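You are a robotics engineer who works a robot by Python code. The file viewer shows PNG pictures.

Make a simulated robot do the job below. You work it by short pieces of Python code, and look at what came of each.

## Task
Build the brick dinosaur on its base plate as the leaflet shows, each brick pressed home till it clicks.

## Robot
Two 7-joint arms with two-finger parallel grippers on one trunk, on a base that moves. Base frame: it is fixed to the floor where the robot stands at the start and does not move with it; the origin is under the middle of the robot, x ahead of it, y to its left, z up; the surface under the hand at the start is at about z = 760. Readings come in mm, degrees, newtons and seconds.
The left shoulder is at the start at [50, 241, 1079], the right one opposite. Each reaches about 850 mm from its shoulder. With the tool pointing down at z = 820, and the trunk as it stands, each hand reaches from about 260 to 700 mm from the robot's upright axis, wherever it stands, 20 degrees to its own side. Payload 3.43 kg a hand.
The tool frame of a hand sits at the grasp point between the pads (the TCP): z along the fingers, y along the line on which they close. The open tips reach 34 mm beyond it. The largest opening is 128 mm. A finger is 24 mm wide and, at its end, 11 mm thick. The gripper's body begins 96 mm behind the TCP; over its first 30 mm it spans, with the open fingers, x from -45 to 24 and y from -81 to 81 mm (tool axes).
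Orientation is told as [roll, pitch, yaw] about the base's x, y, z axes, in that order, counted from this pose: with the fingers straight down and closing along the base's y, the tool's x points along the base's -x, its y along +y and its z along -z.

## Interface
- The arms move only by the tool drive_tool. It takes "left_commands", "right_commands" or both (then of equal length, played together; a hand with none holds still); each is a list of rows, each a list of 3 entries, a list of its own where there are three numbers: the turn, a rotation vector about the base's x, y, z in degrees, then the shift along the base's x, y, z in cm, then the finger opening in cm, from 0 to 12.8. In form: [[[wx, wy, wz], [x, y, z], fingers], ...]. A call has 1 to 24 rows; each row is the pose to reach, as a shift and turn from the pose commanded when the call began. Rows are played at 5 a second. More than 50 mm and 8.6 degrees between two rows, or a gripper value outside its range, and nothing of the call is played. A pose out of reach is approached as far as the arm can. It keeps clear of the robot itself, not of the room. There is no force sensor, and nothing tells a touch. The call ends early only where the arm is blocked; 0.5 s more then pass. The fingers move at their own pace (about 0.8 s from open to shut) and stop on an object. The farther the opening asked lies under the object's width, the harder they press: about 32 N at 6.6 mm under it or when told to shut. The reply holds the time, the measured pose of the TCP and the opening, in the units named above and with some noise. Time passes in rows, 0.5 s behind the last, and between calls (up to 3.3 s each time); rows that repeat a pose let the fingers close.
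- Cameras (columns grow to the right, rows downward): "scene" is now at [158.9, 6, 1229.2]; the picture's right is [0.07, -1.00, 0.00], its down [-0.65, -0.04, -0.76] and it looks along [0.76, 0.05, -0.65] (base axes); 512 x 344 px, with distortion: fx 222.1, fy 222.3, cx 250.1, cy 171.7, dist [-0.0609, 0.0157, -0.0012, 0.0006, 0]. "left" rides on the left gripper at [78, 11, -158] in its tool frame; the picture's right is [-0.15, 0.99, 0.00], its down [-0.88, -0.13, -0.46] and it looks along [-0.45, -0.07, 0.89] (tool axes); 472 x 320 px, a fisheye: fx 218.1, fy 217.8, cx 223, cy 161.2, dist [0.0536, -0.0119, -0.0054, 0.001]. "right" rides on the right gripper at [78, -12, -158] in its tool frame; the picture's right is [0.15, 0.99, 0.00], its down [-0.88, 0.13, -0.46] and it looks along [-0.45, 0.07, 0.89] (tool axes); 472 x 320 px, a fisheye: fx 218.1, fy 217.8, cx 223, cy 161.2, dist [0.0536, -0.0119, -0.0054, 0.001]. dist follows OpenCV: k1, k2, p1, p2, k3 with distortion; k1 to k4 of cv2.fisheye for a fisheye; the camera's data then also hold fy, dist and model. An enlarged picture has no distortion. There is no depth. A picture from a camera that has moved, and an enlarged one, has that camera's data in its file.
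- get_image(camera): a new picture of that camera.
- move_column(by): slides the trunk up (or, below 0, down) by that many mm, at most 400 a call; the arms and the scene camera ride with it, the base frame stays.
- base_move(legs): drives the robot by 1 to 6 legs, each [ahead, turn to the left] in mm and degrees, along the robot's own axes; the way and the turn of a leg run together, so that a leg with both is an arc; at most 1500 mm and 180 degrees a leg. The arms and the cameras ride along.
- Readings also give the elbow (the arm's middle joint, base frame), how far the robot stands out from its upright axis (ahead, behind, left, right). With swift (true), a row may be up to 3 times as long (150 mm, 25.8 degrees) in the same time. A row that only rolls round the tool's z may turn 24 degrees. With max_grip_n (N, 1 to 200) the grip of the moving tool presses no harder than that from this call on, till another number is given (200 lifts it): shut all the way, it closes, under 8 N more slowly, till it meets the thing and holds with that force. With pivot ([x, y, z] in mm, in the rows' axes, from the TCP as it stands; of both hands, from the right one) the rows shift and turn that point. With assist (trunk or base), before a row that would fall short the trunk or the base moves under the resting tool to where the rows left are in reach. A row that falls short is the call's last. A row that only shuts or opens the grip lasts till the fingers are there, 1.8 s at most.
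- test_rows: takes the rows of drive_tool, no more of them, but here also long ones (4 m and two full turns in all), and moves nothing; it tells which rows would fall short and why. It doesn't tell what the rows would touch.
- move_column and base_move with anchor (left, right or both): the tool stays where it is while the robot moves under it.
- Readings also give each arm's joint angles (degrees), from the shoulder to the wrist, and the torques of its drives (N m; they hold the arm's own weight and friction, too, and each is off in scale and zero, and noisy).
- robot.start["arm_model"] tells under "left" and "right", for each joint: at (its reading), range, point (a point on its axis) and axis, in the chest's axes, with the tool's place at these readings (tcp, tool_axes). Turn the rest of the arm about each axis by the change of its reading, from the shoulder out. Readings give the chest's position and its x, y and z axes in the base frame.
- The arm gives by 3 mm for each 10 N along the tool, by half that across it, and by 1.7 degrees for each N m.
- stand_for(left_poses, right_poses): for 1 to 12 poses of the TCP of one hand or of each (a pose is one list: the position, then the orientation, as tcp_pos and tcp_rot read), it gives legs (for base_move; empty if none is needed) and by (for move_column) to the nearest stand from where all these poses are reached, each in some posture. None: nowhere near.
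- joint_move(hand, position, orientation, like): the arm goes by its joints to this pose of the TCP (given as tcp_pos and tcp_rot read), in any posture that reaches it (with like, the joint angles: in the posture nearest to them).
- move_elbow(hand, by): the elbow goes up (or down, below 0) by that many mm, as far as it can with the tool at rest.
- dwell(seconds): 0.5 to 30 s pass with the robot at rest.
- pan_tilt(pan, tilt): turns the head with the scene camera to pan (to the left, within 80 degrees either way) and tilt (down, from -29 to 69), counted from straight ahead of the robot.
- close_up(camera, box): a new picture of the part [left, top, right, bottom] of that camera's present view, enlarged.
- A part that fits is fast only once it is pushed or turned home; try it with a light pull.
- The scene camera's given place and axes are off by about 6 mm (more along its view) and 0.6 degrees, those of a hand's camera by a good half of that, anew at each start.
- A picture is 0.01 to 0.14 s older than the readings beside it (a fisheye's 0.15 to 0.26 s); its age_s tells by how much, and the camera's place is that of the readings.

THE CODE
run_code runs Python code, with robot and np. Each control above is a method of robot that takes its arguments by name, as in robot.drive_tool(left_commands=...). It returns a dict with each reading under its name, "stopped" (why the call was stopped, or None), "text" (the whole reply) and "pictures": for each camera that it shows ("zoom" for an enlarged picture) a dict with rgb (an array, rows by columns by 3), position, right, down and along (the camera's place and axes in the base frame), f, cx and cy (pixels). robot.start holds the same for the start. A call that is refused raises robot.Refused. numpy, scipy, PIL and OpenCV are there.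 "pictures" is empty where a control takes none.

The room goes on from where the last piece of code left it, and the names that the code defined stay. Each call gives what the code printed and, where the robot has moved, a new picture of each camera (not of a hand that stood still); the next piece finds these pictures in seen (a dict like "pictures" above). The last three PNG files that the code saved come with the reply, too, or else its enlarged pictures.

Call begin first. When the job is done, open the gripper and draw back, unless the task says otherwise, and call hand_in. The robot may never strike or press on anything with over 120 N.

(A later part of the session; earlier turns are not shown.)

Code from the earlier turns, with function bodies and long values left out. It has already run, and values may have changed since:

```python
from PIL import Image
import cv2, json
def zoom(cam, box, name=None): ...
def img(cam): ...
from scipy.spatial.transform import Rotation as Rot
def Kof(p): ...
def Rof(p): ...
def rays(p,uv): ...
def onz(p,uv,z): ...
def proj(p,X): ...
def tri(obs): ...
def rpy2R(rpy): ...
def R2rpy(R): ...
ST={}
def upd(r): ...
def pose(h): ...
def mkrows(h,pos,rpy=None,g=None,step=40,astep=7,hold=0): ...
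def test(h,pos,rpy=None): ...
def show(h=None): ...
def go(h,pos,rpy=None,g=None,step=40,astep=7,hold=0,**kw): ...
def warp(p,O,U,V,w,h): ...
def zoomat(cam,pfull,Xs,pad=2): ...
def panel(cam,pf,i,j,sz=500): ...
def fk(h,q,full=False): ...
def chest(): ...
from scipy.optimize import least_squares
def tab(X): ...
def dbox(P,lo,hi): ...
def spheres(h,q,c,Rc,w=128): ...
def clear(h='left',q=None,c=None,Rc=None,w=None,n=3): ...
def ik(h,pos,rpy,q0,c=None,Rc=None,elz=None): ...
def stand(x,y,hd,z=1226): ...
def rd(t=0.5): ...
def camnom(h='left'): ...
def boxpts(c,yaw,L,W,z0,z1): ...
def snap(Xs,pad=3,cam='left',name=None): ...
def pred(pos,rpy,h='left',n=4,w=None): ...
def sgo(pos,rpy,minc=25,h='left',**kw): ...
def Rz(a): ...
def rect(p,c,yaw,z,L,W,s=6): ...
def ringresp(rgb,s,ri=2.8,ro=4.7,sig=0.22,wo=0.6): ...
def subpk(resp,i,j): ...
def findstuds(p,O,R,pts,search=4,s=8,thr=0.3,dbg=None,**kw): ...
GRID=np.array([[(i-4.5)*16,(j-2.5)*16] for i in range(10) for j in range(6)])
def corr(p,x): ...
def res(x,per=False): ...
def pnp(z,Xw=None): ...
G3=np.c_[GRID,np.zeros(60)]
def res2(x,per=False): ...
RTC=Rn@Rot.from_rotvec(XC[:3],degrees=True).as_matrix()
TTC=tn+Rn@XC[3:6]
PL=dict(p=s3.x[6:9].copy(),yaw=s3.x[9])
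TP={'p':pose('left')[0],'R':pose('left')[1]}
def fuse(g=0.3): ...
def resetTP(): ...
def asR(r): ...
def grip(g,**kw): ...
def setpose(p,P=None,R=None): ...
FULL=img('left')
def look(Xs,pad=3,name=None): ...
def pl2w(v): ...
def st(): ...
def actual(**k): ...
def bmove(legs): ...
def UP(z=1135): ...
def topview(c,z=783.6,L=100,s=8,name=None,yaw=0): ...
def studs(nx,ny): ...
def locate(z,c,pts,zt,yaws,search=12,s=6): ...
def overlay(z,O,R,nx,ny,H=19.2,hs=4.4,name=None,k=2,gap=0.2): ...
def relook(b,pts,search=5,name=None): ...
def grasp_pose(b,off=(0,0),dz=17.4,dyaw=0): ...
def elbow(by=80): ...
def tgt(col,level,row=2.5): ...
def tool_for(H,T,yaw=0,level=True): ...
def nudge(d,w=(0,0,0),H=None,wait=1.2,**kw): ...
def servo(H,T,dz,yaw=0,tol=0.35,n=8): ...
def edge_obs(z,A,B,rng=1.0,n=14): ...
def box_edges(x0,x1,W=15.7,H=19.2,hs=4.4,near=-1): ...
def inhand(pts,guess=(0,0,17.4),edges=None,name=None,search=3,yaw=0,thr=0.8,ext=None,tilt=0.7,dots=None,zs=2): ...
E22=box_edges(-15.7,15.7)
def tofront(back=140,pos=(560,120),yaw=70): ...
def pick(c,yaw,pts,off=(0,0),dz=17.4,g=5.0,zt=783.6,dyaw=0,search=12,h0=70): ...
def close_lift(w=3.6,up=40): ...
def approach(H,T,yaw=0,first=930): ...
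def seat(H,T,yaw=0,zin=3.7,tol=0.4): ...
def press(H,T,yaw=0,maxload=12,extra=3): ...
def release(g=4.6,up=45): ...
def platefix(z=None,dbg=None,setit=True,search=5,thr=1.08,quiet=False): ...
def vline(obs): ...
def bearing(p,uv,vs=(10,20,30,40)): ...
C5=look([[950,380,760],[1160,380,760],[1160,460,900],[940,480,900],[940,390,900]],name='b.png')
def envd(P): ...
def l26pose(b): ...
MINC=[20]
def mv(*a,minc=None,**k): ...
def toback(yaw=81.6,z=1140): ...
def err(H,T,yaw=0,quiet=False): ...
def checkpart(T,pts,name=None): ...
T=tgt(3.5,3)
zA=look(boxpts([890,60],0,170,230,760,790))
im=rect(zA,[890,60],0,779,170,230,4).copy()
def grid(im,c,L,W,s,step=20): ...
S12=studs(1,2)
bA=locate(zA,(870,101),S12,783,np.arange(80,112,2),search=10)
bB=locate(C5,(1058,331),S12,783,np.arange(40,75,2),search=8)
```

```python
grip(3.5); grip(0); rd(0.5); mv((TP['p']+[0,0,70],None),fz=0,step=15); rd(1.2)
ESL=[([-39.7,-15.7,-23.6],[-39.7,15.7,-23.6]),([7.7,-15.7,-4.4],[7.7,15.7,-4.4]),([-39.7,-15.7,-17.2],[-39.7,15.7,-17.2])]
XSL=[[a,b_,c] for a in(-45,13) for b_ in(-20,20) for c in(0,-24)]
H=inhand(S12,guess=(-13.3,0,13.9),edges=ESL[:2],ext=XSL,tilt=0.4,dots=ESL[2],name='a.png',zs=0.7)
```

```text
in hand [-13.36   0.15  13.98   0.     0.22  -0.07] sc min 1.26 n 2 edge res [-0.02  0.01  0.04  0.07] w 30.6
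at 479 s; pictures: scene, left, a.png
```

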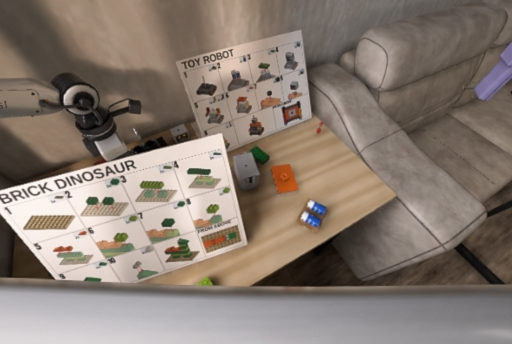

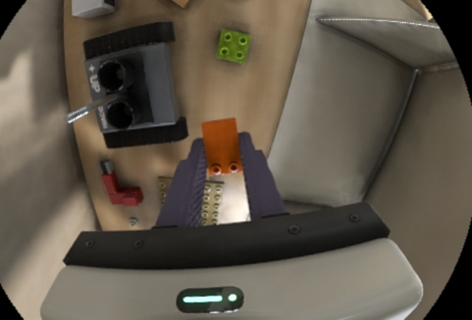

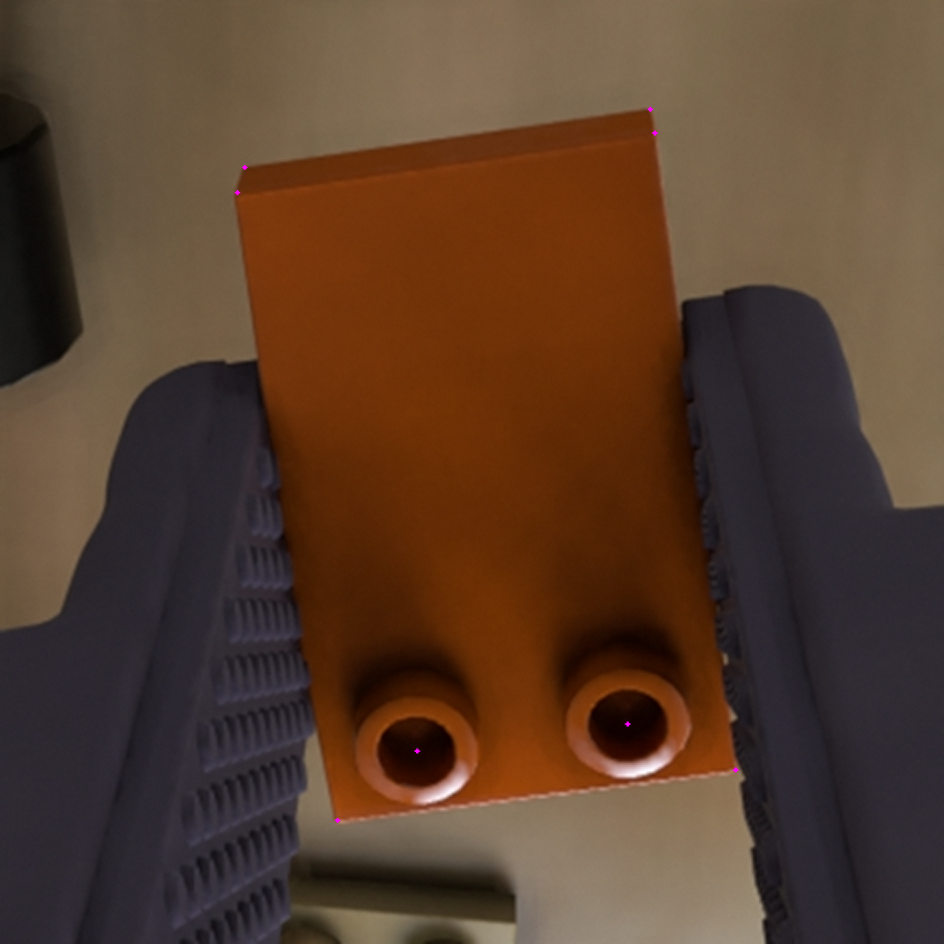

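```python
def seat(H,T,yaw=0,zin=3.75,tol=0.5,bias=(0,0)):
    for i in range(8):
        e,w=err(H,T,yaw); d=e-[bias[0],bias[1],6.3]
        if np.hypot(*d[:2])<tol and abs(d[2])<1.0 and np.abs(w[:2]).max()<0.5 and abs(w[2])<0.35: break
        nudge(-d*(0.9 if i==0 else 0.6),-w*0.6*(np.abs(w)>0.28),H)
    base=PL['over']; PL['base']=base
    nudge([-bias[0],-bias[1],-(e[2]-3.2)])
    for i in range(8):
        e,w=err(H,T,yaw); load=PL['over']-base
        if e[2]<zin and np.hypot(*e[:2])<0.7: return True
        if np.hypot(*e[:2])>0.35: nudge([-e[0],-e[1],max(0,load-1.5)],[0,0,-w[2]*0.7],H)
        elif load<3: nudge([0,0,-1.5])
        else: return False
    return False
MINC[0]=18
mv(([890,110,940],None),([925,200,950],[0,0,81.6]),fz=0); T=tgt(5,4); approach(H,T,first=950)
H=inhand(S12,guess=(-13.3,0,13.9),edges=ESL,ext=XSL,tilt=0.4,zs=0.7)
ok=seat(H,T); print(ok)
if ok: ok=press(H,T,maxload=13)
H2=inhand(S12,guess=(-13.3,0,13.9),edges=ESL,ext=XSL,tilt=0.6,zs=0.7,name='a.png'); err(H2,T)
```

```text
elbow [725.7, 438.8, 1281.9] [127.8, 68.6, -145.7, 89.3, -76.2, 70.9, -51.5] [(46, 'leaf', 'body'), (62, 'window', 'elbow'), (89, 'back', 'body')]
platefix n 23 rms 0.049 dP [ 1.54  0.56 -0.66] dR [ 0.18 -0.13  0.08] vs reading [ 1.32  0.02 -0.86]
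platefix n 19 rms 0.058 dP [-1.82  0.24 -1.94] dR [ 0.07 -0.23 -0.28] vs reading [ 0.45  0.32 -0.36]
platefix n 17 rms 0.049 dP [-0.7  -1.11 -0.45] dR [-0.37  0.17  0.23] vs reading [0.47 0.78 0.64]
TP [928.37 243.48 874.14] [ 0.12  0.17 81.77] w 30.6 q [108.5, 69.8, -133.9, 88.2, -81.8, 63.8, -49.5] [(45, 'leaf', 'body'), (65, 'window', 'elbow'), (95, 'back', 'body')]
in hand [-12.78   0.23  12.86   0.02  -0.45   0.18] sc min 1.23 n 2 edge res [-0.01  0.07 -0.19 -0.15  0.23 -0.29] w 30.6
err [-1.85  0.71 14.52] rot [ 0.06 -0.27 -0.02] cmd-actual [-0.03 -0.04  0.06] n 17
err [0.77 0.5  7.76] rot [ 0.07 -0.36 -0.01] cmd-actual [-0.96 -0.47 -0.55] n 17
err [0.93 0.35 6.34] rot [ 0.05 -0.24 -0.01] cmd-actual [-1.56 -0.62  0.01] n 17
err [-0.51 -0.06  6.55] rot [-0.01 -0.29 -0.02] cmd-actual [-0.66 -0.44 -0.21] n 17
err [-0.06  0.35  7.14] rot [ 0.07 -0.21 -0.01] cmd-actual [-0.79 -0.79 -0.93] n 17
err [-0.56 -0.52  4.36] rot [ 0.07 -0.16  0.02] cmd-actual [-0.29  0.08 -2.11] n 17
err [-0.24  0.06  3.8 ] rot [ 0.05 -0.22 -0.28] cmd-actual [-0.04 -0.04 -1.53] n 17
err [-0.21  0.2   3.72] rot [-0.12 -0.17 -0.29] cmd-actual [-0.08 -0.22 -2.96] n 17
True
err [-0.24  0.08  3.47] rot [ 0.   -0.26 -0.25] cmd-actual [-0.03 -0.07 -5.7 ] n 17
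err [-0.33  0.16  3.16] rot [-0.1  -0.35 -0.26] cmd-actual [ 0.08 -0.17 -8.36] n 17
err [-0.22  0.17  0.57] rot [-0.16 -0.2  -0.3 ] cmd-actual [-0.07 -0.21 -8.81] n 17
err [-0.23  0.06  0.36] rot [-0.15 -0.29 -0.25] cmd-actual [ -0.03  -0.09 -11.57] n 17
home; load mm 10.6
in hand [-13.05   0.21  13.32   0.    -0.41  -0.04] sc min 1.23 n 2 edge res [ 0.1   0.14 -0.19 -0.19 -0.07 -0.15] w 30.6
err [ 0.04  0.04 -0.11] rot [-0.13 -0.25 -0.04] cmd-actual [ -0.03  -0.08 -11.57] n 17
at 506 s; pictures: scene, left, a.png
```

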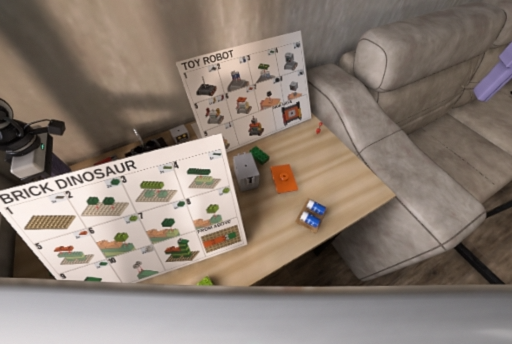

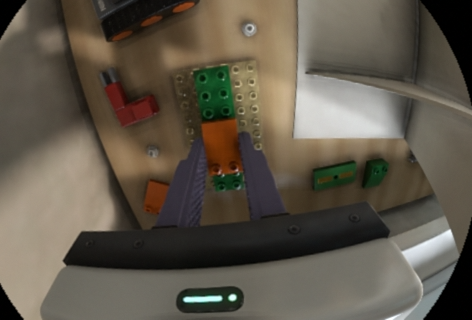

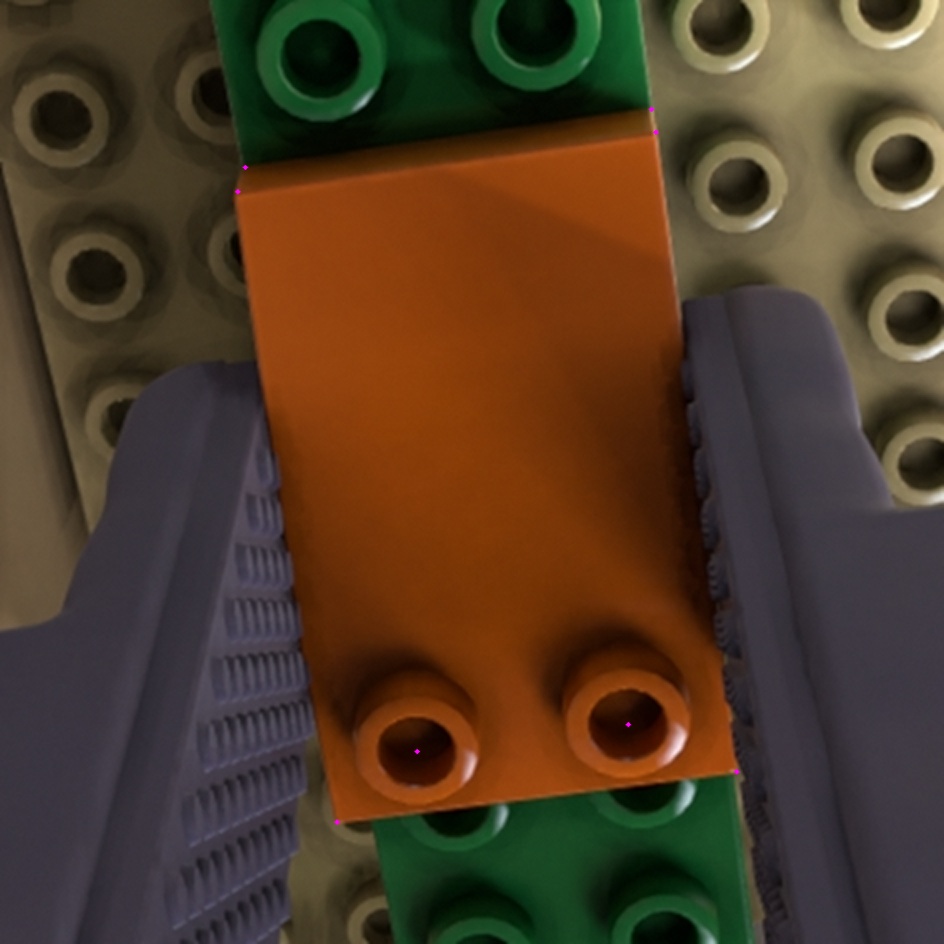

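```python
release(); checkpart(T,S12)
cB=np.array([1051.2,316.6,764.])
for rp in ([0,-14,-33.2],[0,-20,-33.2],[0,16,146.8],[0,20,146.8],[0,-30,56.8],[0,-36,56.8],[3,-30,56.8],[-3,-30,56.8]):
    R=rpy2R(rp); P=cB-34*R[:,2]
    for q7 in (-150,0,150):
        q,e=ik('left',P,rp,np.array([85,58,-125,50,-88,62,q7]))
        if e<1: print(rp,round(e,1),q.round(),clear('left',q,w=58 if abs(rp[2]-56.8)>1 else 42,n=3)); break
    else: print(rp,'no')
```

```text
platefix n 22 rms 0.035 dP [-0.15 -0.8   0.15] dR [ 0.24 -0.08 -0.33] vs reading [ 0.55 -1.62 -0.38]
part off by [-0.52  0.02  0.29  0.12] height if centred [-0.88] n 2 / 2 per stud [-0.8 -0.9]
[0, -14, -33.2] 0.0 [  77.   66. -114.   53.  -65.   45.  161.] [(22, 'back', 'body'), (32, 'sill', 'cam'), (38, 'wallL', 'body')]
[0, -20, -33.2] 0.0 [  77.   70. -115.   60.  -65.   36.  161.] [(16, 'sill', 'cam'), (31, 'wallL', 'body'), (35, 'back', 'body')]
[0, 16, 146.8] 0.0 [  81.   66. -122.   55.  -61.   40.  -20.] [(21, 'back', 'cam'), (27, 'wallL', 'body'), (33, 'sill', 'body')]
[0, 20, 146.8] 0.0 [  82.   69. -124.   60.  -60.   34.  -20.] [(22, 'wallL', 'body'), (24, 'sill', 'body'), (35, 'back', 'cam')]
[0, -30, 56.8] 0.0 [  81.   50. -125.   57. -105.   60.  -66.] [(7, 'back', 'body'), (30, 'leaf', 'fore'), (75, 'sill', 'body')]
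[0, -36, 56.8] 0.0 [  80.   48. -125.   59. -112.   63.  -59.] [(13, 'back', 'body'), (21, 'leaf', 'fore'), (86, 'sill', 'body')]
[3, -30, 56.8] 0.0 [  81.   47. -127.   52. -100.   62.  -69.] [(0, 'back', 'body'), (34, 'leaf', 'fore'), (81, 'sill', 'body')]
[-3, -30, 56.8] 0.0 [  81.   53. -123.   62. -110.   58.  -63.] [(14, 'back', 'body'), (24, 'leaf', 'fore'), (69, 'sill', 'body')]
at 511 s; pictures: scene, left, 844_zoom.png, 845_zoom.png, 846_zoom.png
```

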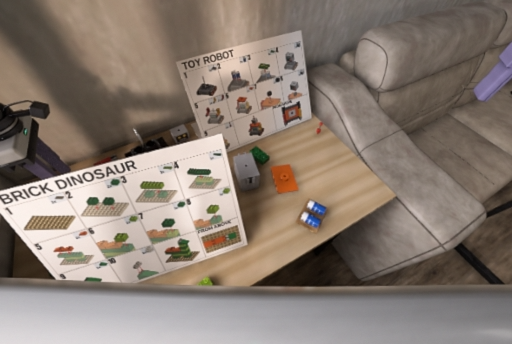

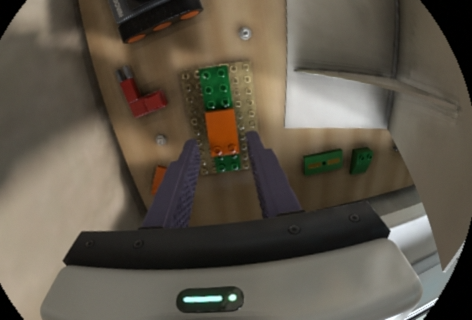

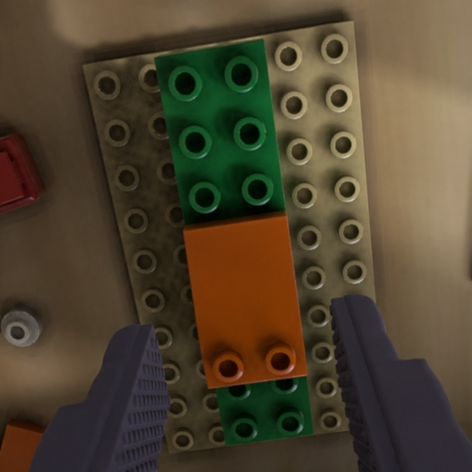

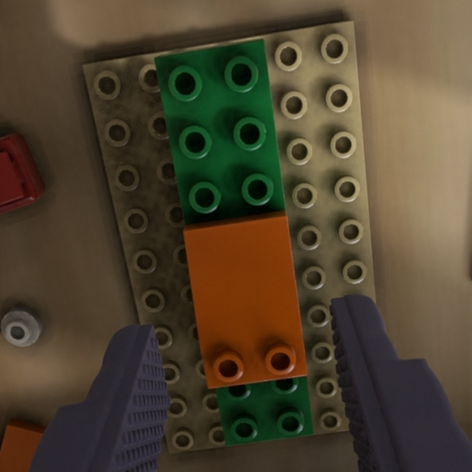

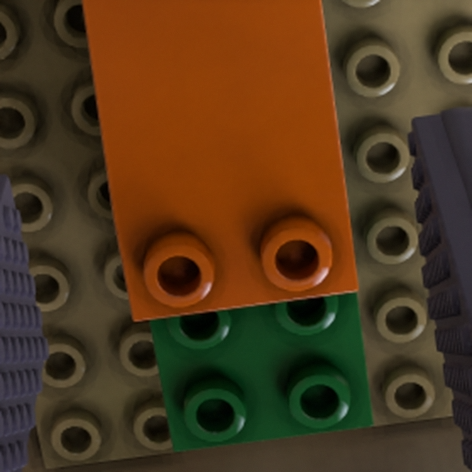

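```python
def bpose(b):
    f=b['free']; R=rpy2R([-3,-32,f[2]]); tip=np.array([f[0],f[1],f[3]-23.6+8.2])+Rz(f[2])@[-13,0,0]; return tip-34*R[:,2],R
P,R=bpose(bB); q,e=ik('left',P,R2rpy(R),np.array([81,53,-123,62,-110,58,-63.])); print(q.round(),clear('left',q,w=44))
MINC[0]=10
mv(([940,250,950],None),([985,270,930],[-3,-20,65]),(P-R[:,2]*75+[0,0,10],R),g=4.4,fz=0); elbow(100); rd(1.2); fuse(0.8); st()
b=relook(bB,S12,search=8); P,R=bpose(b)
mv((P-R[:,2]*36,R),fz=0,step=12); rd(1.2); b=relook(b,S12); P,R=bpose(b); st(); print(R.T@(P-TP['p']))
_=look(boxpts(b['free'][:2],0,130,130,760,800),name='a.png')
```

```text
[  81.   53. -124.   63. -112.   59.  -61.] [(15, 'back', 'body'), (23, 'leaf', 'fore'), (71, 'sill', 'body')]
elbow [772.1, 351.1, 1253.4] [107.2, 51.8, -146.1, 80.5, -103.2, 63.6, -53.9] [(38, 'back', 'body'), (76, 'leaf', 'fore'), (96, 'sill', 'fing')]
TP [1016.12  274.75  873.07] [ -2.84 -31.76  57.2 ] w 43.2 q [107.2, 51.9, -146.0, 80.4, -103.3, 63.6, -54.0] [(37, 'back', 'body'), (77, 'leaf', 'fore'), (96, 'sill', 'fing')]
brick [1060.06  330.43   56.37  783.29] sc 0.93
brick [1058.99  329.62   56.63  784.69] sc 0.87
TP [1029.29  290.79  827.17] [ -3.   -32.    56.37] w 43.2 q [94.7, 53.2, -137.0, 73.1, -108.8, 60.4, -55.9] [(29, 'back', 'body'), (44, 'leaf', 'fore'), (93, 'sill', 'fing')]
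[ 0.34  0.12 34.12]
at 519 s; pictures: scene, left, a.png
```

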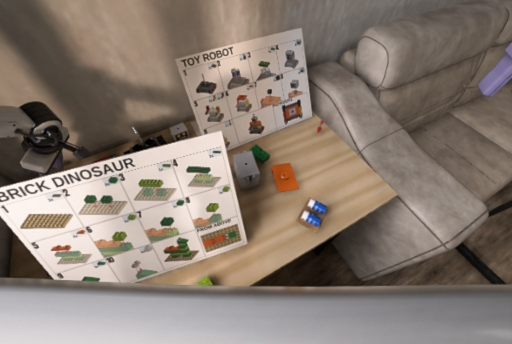

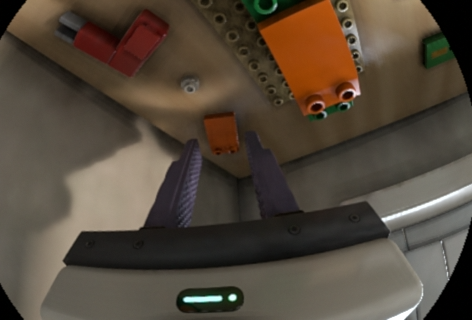

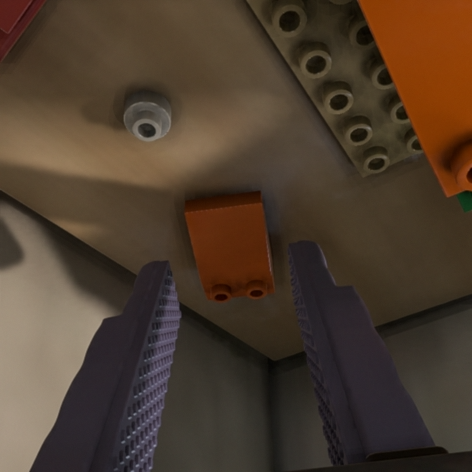

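```python
b['free']=np.array([1059.6,330.2,56.6,783.4]); P,R=bpose(b)
mv((P-R[:,2]*14,R),fz=0,step=10); rd(1); mv((P,R),fz=0,step=7); rd(1.2); st(); print(pose('left')[0]-TP['p'])
_=look(boxpts(b['free'][:2],0,100,100,760,800),name='a.png')
grip(3.6); grip(0); rd(0.5); print(ST['left_grip_width'])
mv((TP['p']+[-6,0,8],None),fz=0,step=5); rd(1)
_=look(boxpts(b['free'][:2],0,100,100,760,800),name='b.png')
```

```text
TP [1041.05  305.31  796.79] [ -3.  -32.   56.6] w 43.7 q [83.8, 53.7, -126.1, 65.3, -112.5, 59.4, -60.1] [(16, 'back', 'body'), (23, 'leaf', 'fore'), (68, 'sill', 'body')]
[ 2.15 -0.41 -0.99]
30.8
at 527 s; pictures: scene, left, a.png, b.png
```

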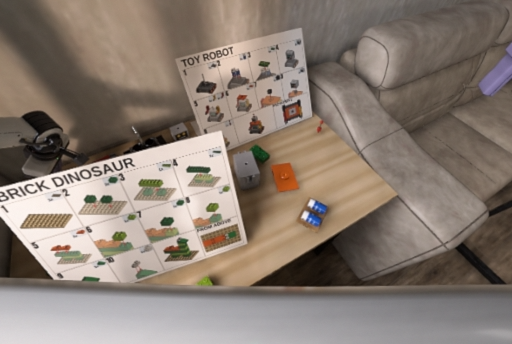

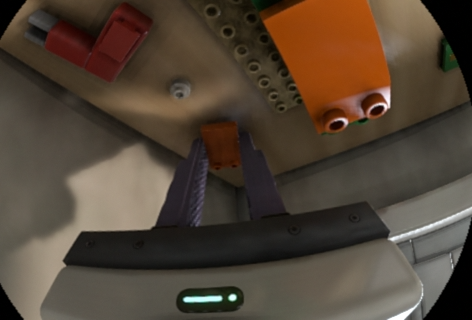

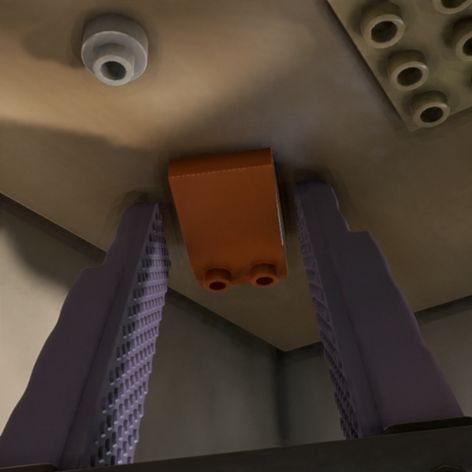

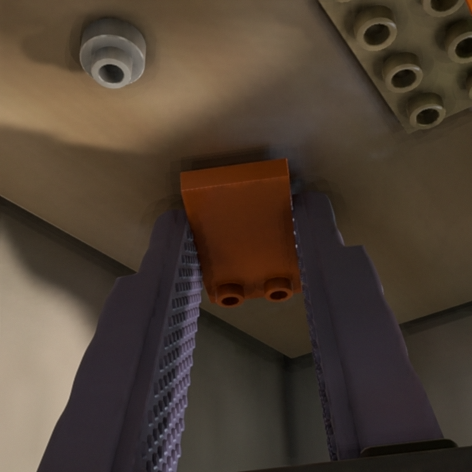

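```python
ztip=(TP['p']+34*TP['R'][:,2])[2]-8
def tipto(xy,z,rp): R=rpy2R(rp); return (np.array([xy[0],xy[1],z])-34*R[:,2],R)
mv(tipto((1035,346),ztip+12,[-3,-32,70]),tipto((1017,349),ztip+10,[-3,-32,83]),fz=0,step=12); rd(1); st()
mv(tipto((1017,349),ztip-0.5,[-3,-32,83]),fz=0,step=4); rd(1.2); print(pose('left')[0]-TP['p'])
grip(3.6); grip(4.2); rd(0.5); mv((TP['p']+[0,0,45],None),fz=0,step=12)
mv(([1010,340,890],[0,0,83]),fz=0); elbow(100); rd(1.2); fuse(0.8); st()
b=relook(dict(free=np.array([1018.5,362,83,783])),S12,search=8,name='a.png')
```

```text
TP [1013.04  331.36  806.79] [ -3. -32.  83.] w 30.8 q [82.0, 51.8, -122.5, 58.2, -102.6, 71.6, -47.1] [(28, 'back', 'body'), (31, 'leaf', 'fore'), (73, 'sill', 'fing')]
[-0.24  0.74  0.91]
elbow [742.1, 420.4, 1244.1] [107.8, 66.5, -139.9, 60.8, -65.8, 64.9, -76.6] [(26, 'back', 'body'), (51, 'sill', 'fing'), (56, 'wallL', 'fore')]
TP [1009.6   340.72  888.  ] [-0.16  0.   82.76] w 42.0 q [107.6, 66.5, -139.7, 60.8, -65.8, 64.9, -76.6] [(26, 'back', 'body'), (51, 'sill', 'fing'), (57, 'wallL', 'fore')]
brick [1018.99  364.15   81.66  783.38] sc 1.27
at 539 s; pictures: scene, left, a.png
```

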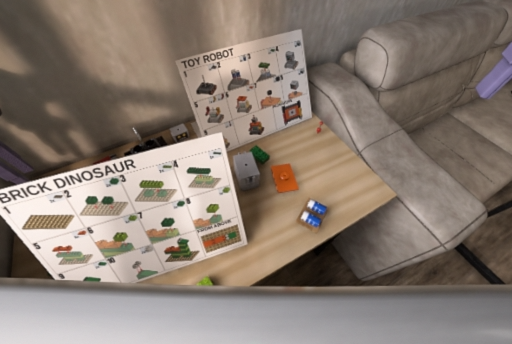

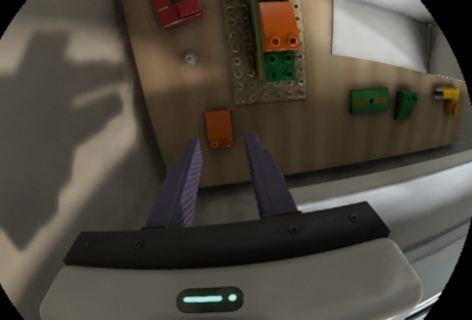

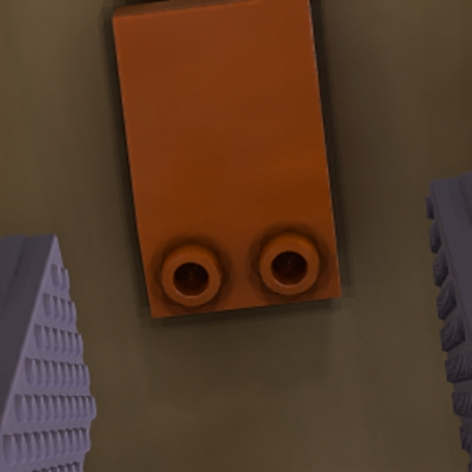

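```python
b=pick((1019,364.1),81.7,S12,off=(-13,0),dz=13.6,g=4.1,search=5,h0=55); st()
grip(3.5); grip(0); rd(0.5); mv((TP['p']+[-2,0,40],None),(TP['p']+[-15,-10,130],None),fz=0,step=20); rd(1.2)
H=inhand(S12,guess=(-13,0,13.6),edges=ESL[:2],ext=XSL,tilt=0.3,zs=0.6,name='a.png'); MINC[0]=18
T=tgt(2,4); approach(H,T,first=950)
H=inhand(S12,guess=H['t'],edges=ESL[:2],ext=XSL,tilt=0.3,zs=0.3)
ok=seat(H,T,bias=(-0.3,0)); print(ok); _=look(boxpts(PL['p'],81.6,165,100,765,850),name='b.png')
```

```text
found [1020.11  363.63   81.6   783.37] 1.27
brick [1020.12  363.18   81.41  782.95] sc 1.16
brick [1020.16  364.63   81.21  782.17] sc 1.2
left over [-0.01  1.46 -0.78]
brick [1020.42  364.76   81.21  782.01] sc 1.2
left over [ 0.26  0.13 -0.16]
TP [1018.17  351.78  795.77] [ 0.    0.   81.41] w 41.4 q [80.7, 61.7, -120.4, 46.0, -64.1, 59.8, -84.9] [(12, 'sill', 'body'), (19, 'back', 'body'), (50, 'wallL', 'wrist')]
in hand [-12.9    0.33  12.71   0.    -0.29  -0.22] sc min 1.21 n 2 edge res [ 0.02  0.02 -0.19 -0.19] w 30.7
elbow [740.5, 405.0, 1291.7] [127.0, 60.8, -146.5, 89.7, -71.3, 67.9, -47.3] [(51, 'leaf', 'body'), (87, 'back', 'body'), (94, 'window', 'elbow')]
platefix n 16 rms 0.061 dP [ 0.1  -1.38 -0.38] dR [-0.02 -0.11 -0.29] vs reading [-0.62 -1.49 -0.36]
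platefix n 11 rms 0.047 dP [-3.26 -2.26  0.96] dR [-0.17  0.28  0.24] vs reading [-1.87 -1.51  0.38]
platefix n 10 rms 0.026 dP [-1.17  2.23  0.04] dR [ 0.13 -0.19 -0.22] vs reading [ 0.61 -0.63 -1.24]
TP [921.11 199.87 873.46] [-0.17  0.13 81.16] w 30.7 q [109.4, 64.1, -134.8, 89.5, -80.3, 63.0, -44.1] [(47, 'leaf', 'body'), (88, 'window', 'elbow'), (96, 'back', 'body')]
in hand [-12.75   0.29  12.48  -0.    -0.24  -0.24] sc min 1.24 n 2 edge res [ 0.01  0.04 -0.15 -0.16] w 30.7
err [ 2.01  1.42 13.95] rot [-0.25 -0.06 -0.22] cmd-actual [-0.1  -0.07  0.34] n 12
err [-0.29 -1.    7.09] rot [-0.16 -0.08 -0.2 ] cmd-actual [0.13 1.09 0.32] n 11
err [-0.32 -0.96  5.11] rot [-0.19 -0.09 -0.2 ] cmd-actual [0.15 1.65 1.82] n 11
err [-0.29 -0.96  5.74] rot [-0.16 -0.1  -0.21] cmd-actual [0.13 2.23 1.91] n 11
err [0.27 0.4  5.68] rot [-0.16 -0.09 -0.2 ] cmd-actual [-0.43  1.44  2.31] n 11
err [0.25 0.46 5.72] rot [-0.19 -0.1  -0.2 ] cmd-actual [-0.75  1.14  2.64] n 11
err [-0.19 -0.48  6.81] rot [-0.19 -0.07 -0.21] cmd-actual [-0.65  1.8   1.89] n 11
err [-0.01  0.21  3.89] rot [-0.22 -0.06 -0.01] cmd-actual [-0.53  1.15  1.2 ] n 11
err [-0.09  0.11  3.78] rot [-0.13 -0.11 -0.02] cmd-actual [-0.44  1.27 -0.18] n 11
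err [-0.16  0.05  3.55] rot [-0.17 -0.15 -0.02] cmd-actual [-0.36  1.32 -1.44] n 11
True
at 575 s; pictures: scene, left, a.png, b.png
```

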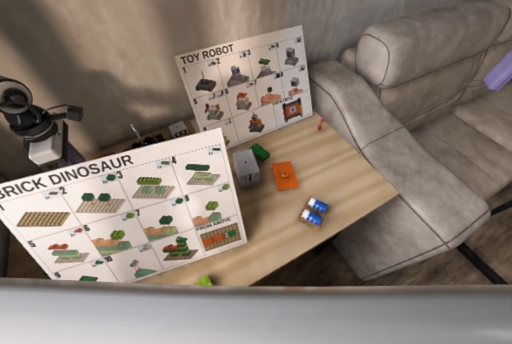

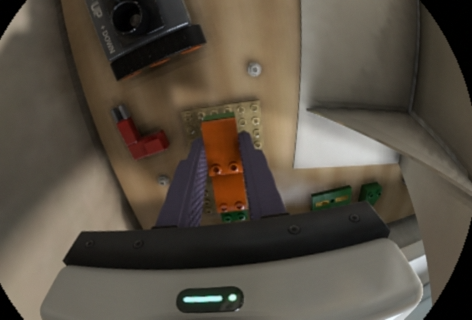

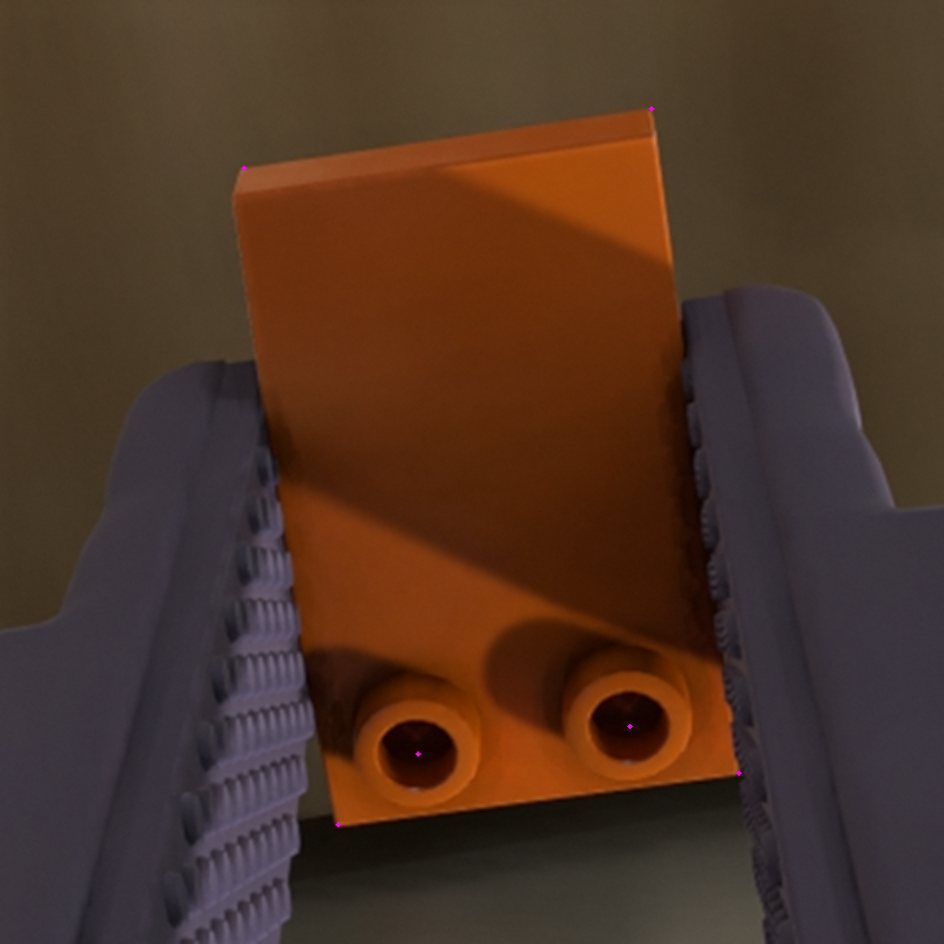

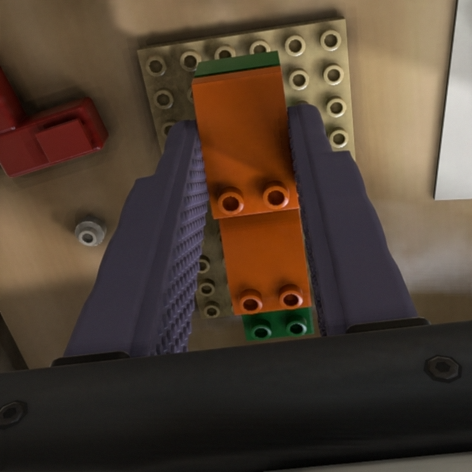

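```python
ok=press(H,T,maxload=13); print(ok)
if ok:
    release(); mv((TP['p']+Rz(81.6)@[20,0,15],None),g=10.0,fz=0); rd(1.2); checkpart(T,S12); checkpart(tgt(5,4),S12); checkpart(tgt(6.5,3),studs(2,2))
    _=look(boxpts(PL['p'],81.6,165,100,765,850),name='a.png')
```

```text
err [-0.16  0.14  3.37] rot [-0.26 -0.15 -0.01] cmd-actual [-0.36  1.21 -4.26] n 11
err [-0.18  0.15  2.97] rot [-0.43 -0.13 -0.01] cmd-actual [-0.34  1.16 -6.86] n 11
err [-0.19  0.08  0.15] rot [-0.29 -0.19 -0.01] cmd-actual [-0.32  1.26 -7.04] n 11
err [-0.34  0.15  0.36] rot [-0.28 -0.27  0.  ] cmd-actual [ -0.16   1.2  -10.23] n 11
home; load mm 12.1
True
platefix n 22 rms 0.03 dP [ 1.58  0.46 -2.65] dR [ 0.07 -0.07  0.17] vs reading [ 0.97 -1.    0.03]
part off by [-0.27  0.1  -0.46  0.07] height if centred [-1.31] n 2 / 2 per stud [-1.3 -1.3]
part off by [-0.55  0.09  0.26  0.09] height if centred [-0.77] n 2 / 2 per stud [-0.7 -0.8]
part off by [-1.04  0.09  1.2   0.18] height if centred [-0.47] n 2 / 4 per stud [-0.4 -0.5]
at 589 s; pictures: scene, left, a.png
```

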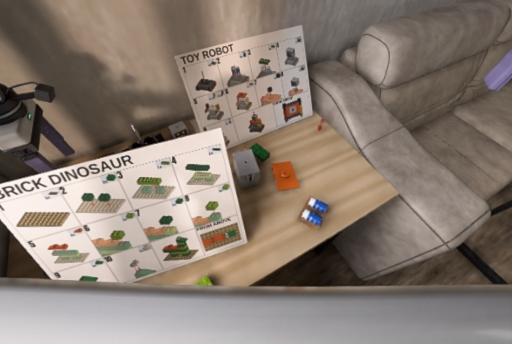

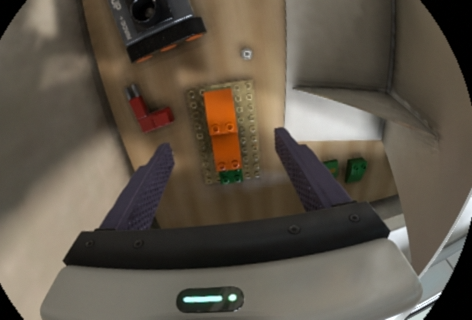

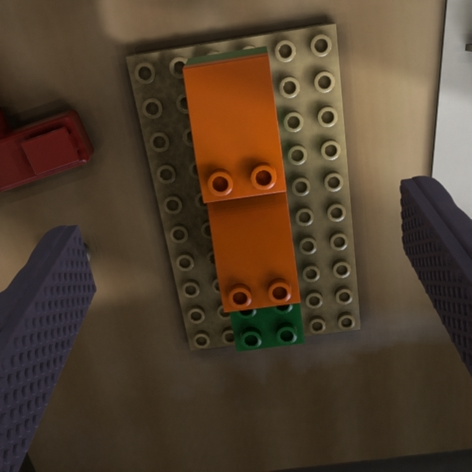

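```python
LM=[tgt(2,4),tgt(5,4)]
def platefix(z=None,dbg=None,setit=True,search=5,thr=1.08,quiet=False):
    if z is None: z=look(np.r_[boxpts(PL['p'],PL['yaw'],165,100,765,771),boxpts(pl2w(tgt(3.5,4)),PL['yaw'],64,32,846,847)],2)
    q=z; H,W=z['rgb'].shape[:2]
    for ps in range(2):
        Xw=pl2w(G3); uv,sc,o=findstuds(q,PL['p'],Rz(PL['yaw']),GRID,search=search if ps==0 else 0.5,dbg=dbg if ps else None,thr=thr)
        if ps:
            for T_ in LM:
                u2,s2,_=findstuds(q,pl2w(T_),Rz(PL['yaw']),S12,search=0.6)
                Xw=np.r_[Xw,pl2w(T_+np.c_[S12,[0,0]])]; uv=np.r_[uv,u2]; sc=np.r_[sc,s2]
        k=(sc>thr)&(uv.min(1)>8)&(uv[:,0]<W-8)&(uv[:,1]<H-8); isl=np.arange(len(k))>=60
        if k.sum()<6: raise Exception('too few studs')
        for it,lim in enumerate((1.0,0.6) if ps==0 else (0.8,0.4,0.35,0.35)):
            t=least_squares(lambda y:(proj(corr(q,y),Xw[k])-uv[k]).ravel(),np.zeros(6),loss='cauchy',f_scale=0.15 if not ps else (1.0 if it==0 else 0.3))
            q=corr(q,t.x); e=np.linalg.norm(proj(q,Xw)-uv,axis=1); k&=e<np.where(isl,2*lim,lim)
    R=Rof(q)@RTC.T; P=q['position']-R@TTC; PL['n']=(int(k[:60].sum()),int(k[60:].sum()),round(float(e[k].mean()),2))
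    if not quiet: print('platefix n',PL['n'],'lm res',e[60:],'dP',P-TP['p'],'dR',Rot.from_matrix(R@TP['R'].T).as_rotvec(degrees=True),'vs reading',P-pose('left')[0])
    if k.sum()<8: raise Exception('too few studs')
    if setit: TP['p'],TP['R']=P,R
    return P,R,q
def err(H,T,yaw=0,quiet=False):
    pr=TP['p'].copy(); pr[2]=pose('left')[0][2]
    z=setpose(zoomat('left',setpose(FULL,pr),np.r_[boxpts(PL['p'],PL['yaw'],165,100,765,771),boxpts(pl2w(tgt(3.5,4)),PL['yaw'],64,32,846,847)],2),pr)
    P,R,q=platefix(z,setit=False,quiet=True,search=4); Rp=Rz(PL['yaw'])
    O=Rp.T@(P+R@H['t']-PL['p']); w=Rot.from_matrix(Rp.T@R@H['R']@Rz(yaw).T).as_rotvec(degrees=True); e=O-T
    PL['over']=float((P-TP['p'])[2]); 
    if not quiet: print('err',e,'rot',w,'cmd-actual',Rp.T@(TP['p']-P),'n',PL['n'])
    return e,w
platefix(); checkpart(tgt(6.5,3),studs(2,2))
MINC[0]=15
mv(([920,190,960],None),([870,30,950],[0,0,74]),g=4.6,fz=0); elbow(100)
b=pick((855,-1),74,studs(2,2),dz=14,g=4.6,search=8,h0=70); st()
```

```text
platefix n (30, 4, 0.13) lm res [0.01 0.18 0.18 0.13] dP [0.18 0.39 0.45] dR [-0.18  0.1   0.02] vs reading [ 0.87  0.24 -1.14]
part off by [-0.92  0.1   1.39  0.17] height if centred [-0.1] n 2 / 4 per stud [-0.1 -0.1]
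elbow [758.5, 267.9, 1332.4] [122.5, 33.5, -145.0, 89.4, -58.1, 58.9, -37.2] [(42, 'leaf', 'body'), (63, 'ant', 'fing'), (122, 'back', 'body')]
found [851.93  -2.42  74.78 782.26] 1.31
brick [851.74  -1.81  74.75 783.12] sc 1.26
brick [851.38  -2.55  74.76 783.06] sc 1.25
left over [-0.36 -0.74 -0.06]
TP [851.74  -1.81 797.12] [ 0.    0.   74.75] w 45.8 q [92.7, 31.8, -128.2, 79.6, -79.7, 54.6, -26.6] [(35, 'ant', 'body'), (40, 'leaf', 'fore'), (76, 'leaf2', 'body')]
at 598 s; pictures: scene, left, a.png
```

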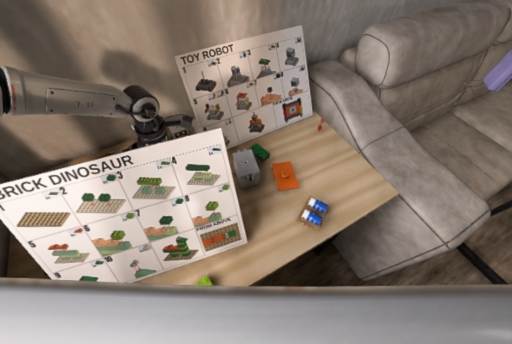

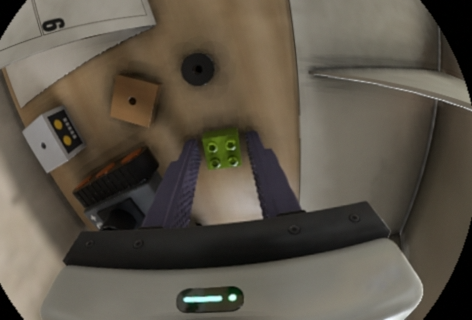

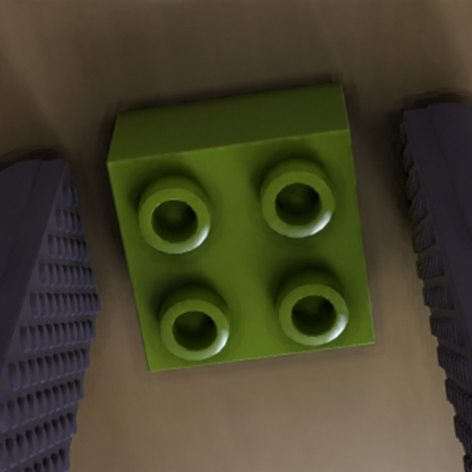

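```python
def approach(H,T,yaw=0,first=930,xoff=0):
    P,R=tool_for(H,T,yaw); z1=max(first,P[2]+70); o=Rz(PL['yaw'])[:,0]*xoff
    mv(([P[0]+4,P[1],z1],R),fz=0); elbow(100); rd(1.0); fuse(0.8); platefix(search=7)
    for dz in (35,14):
        mv((P+[0,0,dz]+o,R),fz=0); rd(1.2); platefix()
    st()
grip(3.6); grip(0); rd(0.5); mv((TP['p']+[0,0,60],None),([866,10,950],None),fz=0,step=25); rd(1.2)
H=inhand(studs(2,2),guess=(0,0,14),edges=E22,tilt=0.4); MINC[0]=18
mv(([915,150,965],[0,0,81.6]),fz=0.5)
T=tgt(6.5,4); approach(H,T,first=965,xoff=5)
H=inhand(studs(2,2),guess=H['t'],edges=E22,tilt=0.4,zs=0.5)
e,w=err(H,T); nudge([1.5-e[0],-e[1],8-e[2]])
ok=seat(H,T,bias=(0.3,0)); print(ok); _=look(boxpts(PL['p'],81.6,165,100,765,850),name='a.png')
```

```text
in hand [ 0.58  0.16 14.43  0.03 -0.32 -0.17] sc min 1.14 n 4 edge res [-0.5  -0.26  0.05  0.01 -0.16  0.08] w 30.7
elbow [706.7, 466.8, 1257.4] [134.2, 74.8, -144.6, 88.7, -78.8, 78.8, -56.0] [(36, 'window', 'elbow'), (52, 'leaf', 'body'), (89, 'back', 'body')]
platefix n (32, 4, 0.12) lm res [0.1  0.11 0.24 0.18] dP [ 0.71 -0.38  0.23] dR [-0.04  0.02 -0.07] vs reading [ 0.7  -0.07 -0.21]
platefix n (27, 4, 0.16) lm res [0.07 0.13 0.59 0.57] dP [-0.03  1.25  0.02] dR [ 0.05  0.22 -0.23] vs reading [ 1.16 -0.85 -0.7 ]
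platefix n (26, 4, 0.15) lm res [0.06 0.13 0.35 0.57] dP [-0.01 -0.18 -1.26] dR [-0.26 -0.18  0.29] vs reading [ 1.28 -0.69 -0.08]
TP [935.38 287.01 873.82] [-0.19  0.56 81.72] w 30.7 q [112.0, 76.0, -134.9, 87.2, -82.8, 66.5, -55.8] [(41, 'window', 'elbow'), (44, 'leaf', 'body'), (94, 'back', 'body')]
in hand [ 0.79  0.16 14.06 -0.02 -0.34 -0.05] sc min 1.14 n 4 edge res [-0.5  -0.47  0.09  0.09 -0.17 -0.17] w 30.7
err [ 4.57 -0.09 13.14] rot [-0.17  0.21  0.16] cmd-actual [-0.02  0.01 -0.03] n (26, 4, 0.15)
err [ 1.51 -0.35  7.85] rot [-0.17  0.21  0.15] cmd-actual [-0.03  0.37  0.13] n (25, 4, 0.13)
err [ 0.24 -0.78  7.84] rot [-0.17  0.2   0.16] cmd-actual [ 0.16  1.11 -1.26] n (25, 4, 0.15)
err [0.68 0.11 6.78] rot [-0.16  0.21  0.16] cmd-actual [-0.25  0.69 -1.12] n (24, 4, 0.15)
err [0.35 0.11 3.26] rot [-0.17  0.25  0.14] cmd-actual [-0.22  0.69 -1.18] n (24, 4, 0.16)
True
at 621 s; pictures: scene, left, a.png
```

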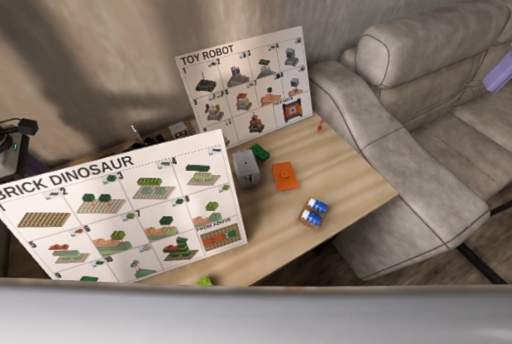

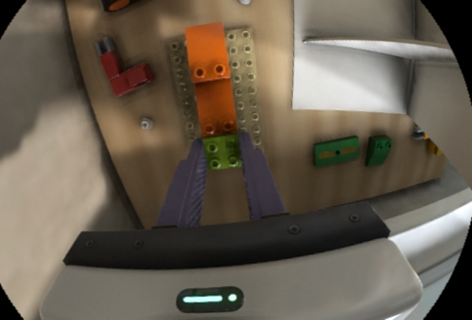

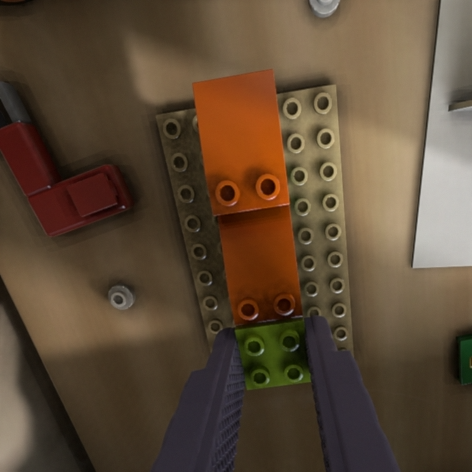

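```python
ok=press(H,T,maxload=12); print(ok)
if ok:
    release(); checkpart(T,studs(2,2),'a.png')
def ikq3(P_,rp,q3,c,Rc,q0):
    Pt=Rc.T@(np.array(P_)-c); Rt=Rc.T@rpy2R(rp)
    def f(q):
        P,RT=fk('left',q); return np.r_[P-Pt,Rot.from_matrix(RT@Rt.T).as_rotvec(degrees=True)*4,q[2]-q3]
    s_=least_squares(f,q0); return s_.x,np.linalg.norm(s_.fun)
for stn in [(184,176,-35),(150,150,-35),(130,110,-35),(150,150,-45)]:
    c,Rc=stand(*stn,1228)
    for z_ in (798,865):
        for q3 in (-140,-118):
            q,e=ikq3([543,309,z_],[0,0,95],q3,c,Rc,np.array([88,60,-126,130,-119,62,20.]))
            print(stn,z_,round(e,1),q.round(),tab(c+Rc@fk('left',q,True)[2][3]).round(),clear('left',q,c,Rc,w=46,n=2))
```

```text
err [0.28 0.13 2.87] rot [-0.24  0.14  0.14] cmd-actual [-0.13  0.66 -3.79] n (24, 4, 0.14)
err [0.23 0.12 2.48] rot [-0.28  0.08  0.13] cmd-actual [-0.07  0.65 -6.4 ] n (24, 4, 0.14)
err [ 0.26  0.18 -0.03] rot [-0.32  0.02  0.13] cmd-actual [-0.08  0.58 -6.9 ] n (24, 3, 0.12)
err [ 0.18  0.08 -0.17] rot [-0.14 -0.2   0.17] cmd-actual [ 0.05  0.72 -9.76] n (24, 4, 0.15)
home; load mm 8.6
True
platefix n (26, 4, 0.12) lm res [0.06 0.1  0.24 0.33] dP [-1.51 -1.04 -0.21] dR [ 0.34  0.02 -0.03] vs reading [-0.93  0.43 -0.69]
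part off by [-0.09  0.06  0.05  0.16] height if centred [-0.21] n 4 / 4 per stud [-0.1 -0.3 -0.2 -0.3]
(184, 176, -35) 798 0.0 [  88.   78. -140.  136. -133.   57.   22.] [  48.   50. 1209.] [(-30, 'window', 'elbow'), (68, 'leaf', 'fing')]
(184, 176, -35) 798 0.0 [  67.   81. -118.  136. -133.   60.   18.] [  32.   62. 1194.] [(-42, 'window', 'elbow'), (68, 'leaf', 'fing')]
(184, 176, -35) 865 0.0 [ 103.   89. -140.  145. -122.   69.   12.] [   4.   84. 1217.] [(-64, 'window', 'elbow'), (92, 'leaf', 'fing')]
(184, 176, -35) 865 0.0 [  81.   89. -118.  145. -122.   70.   12.] [   3.   85. 1215.] [(-65, 'window', 'elbow'), (92, 'leaf', 'fing')]
(150, 150, -35) 798 0.0 [  91.   86. -140.  131. -127.   56.    7.] [ -14.   46. 1214.] [(-26, 'window', 'elbow'), (68, 'leaf', 'fing')]
(150, 150, -35) 798 0.0 [  70.   87. -118.  131. -127.   57.    6.] [ -20.   49. 1207.] [(-29, 'window', 'elbow'), (68, 'leaf', 'fing')]
(150, 150, -35) 865 0.0 [ 108.   98. -140.  139. -117.   72.   -3.] [ -68.   75. 1204.] [(-55, 'window', 'elbow'), (92, 'leaf', 'fing')]
(150, 150, -35) 865 0.0 [  84.   96. -118.  140. -117.   68.   -1.] [ -58.   72. 1220.] [(-52, 'window', 'elbow'), (92, 'leaf', 'fing')]
(130, 110, -35) 798 0.0 [  94.   96. -140.  128. -122.   56.   -8.] [ -75.   30. 1212.] [(-10, 'window', 'elbow'), (68, 'leaf', 'fing')]
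(130, 110, -35) 798 0.0 [  71.   94. -118.  128. -122.   54.   -6.] [ -67.   26. 1220.] [(-6, 'window', 'elbow'), (68, 'leaf', 'fing')]
(130, 110, -35) 865 0.0 [ 114.  111. -140.  136. -116.   78.  -19.] [-143.   48. 1174.] [(-28, 'window', 'elbow'), (92, 'leaf', 'fing')]
(130, 110, -35) 865 0.0 [  86.  104. -118.  136. -113.   68.  -14.] [-115.   46. 1223.] [(-26, 'window', 'elbow'), (92, 'leaf', 'fing')]
(150, 150, -45) 798 0.0 [  87.  105. -140.  135. -132.   55.    3.] [ -29.   41. 1216.] [(-21, 'window', 'elbow'), (68, 'leaf', 'fing')]
(150, 150, -45) 798 0.0 [  62.  100. -118.  135. -133.   50.   10.] [  -1.   27. 1238.] [(-7, 'window', 'elbow'), (68, 'leaf', 'fing')]
(150, 150, -45) 865 0.0 [ 114.  130. -140.  144. -124.   85.  -18.] [-142.   57. 1136.] [(-37, 'window', 'elbow'), (92, 'leaf', 'fing')]
(150, 150, -45) 865 0.0 [  78.  114. -118.  144. -121.   64.   -4.] [ -69.   57. 1242.] [(-37, 'window', 'elbow'), (92, 'leaf', 'fing')]
at 632 s; pictures: scene, left, a.png
```

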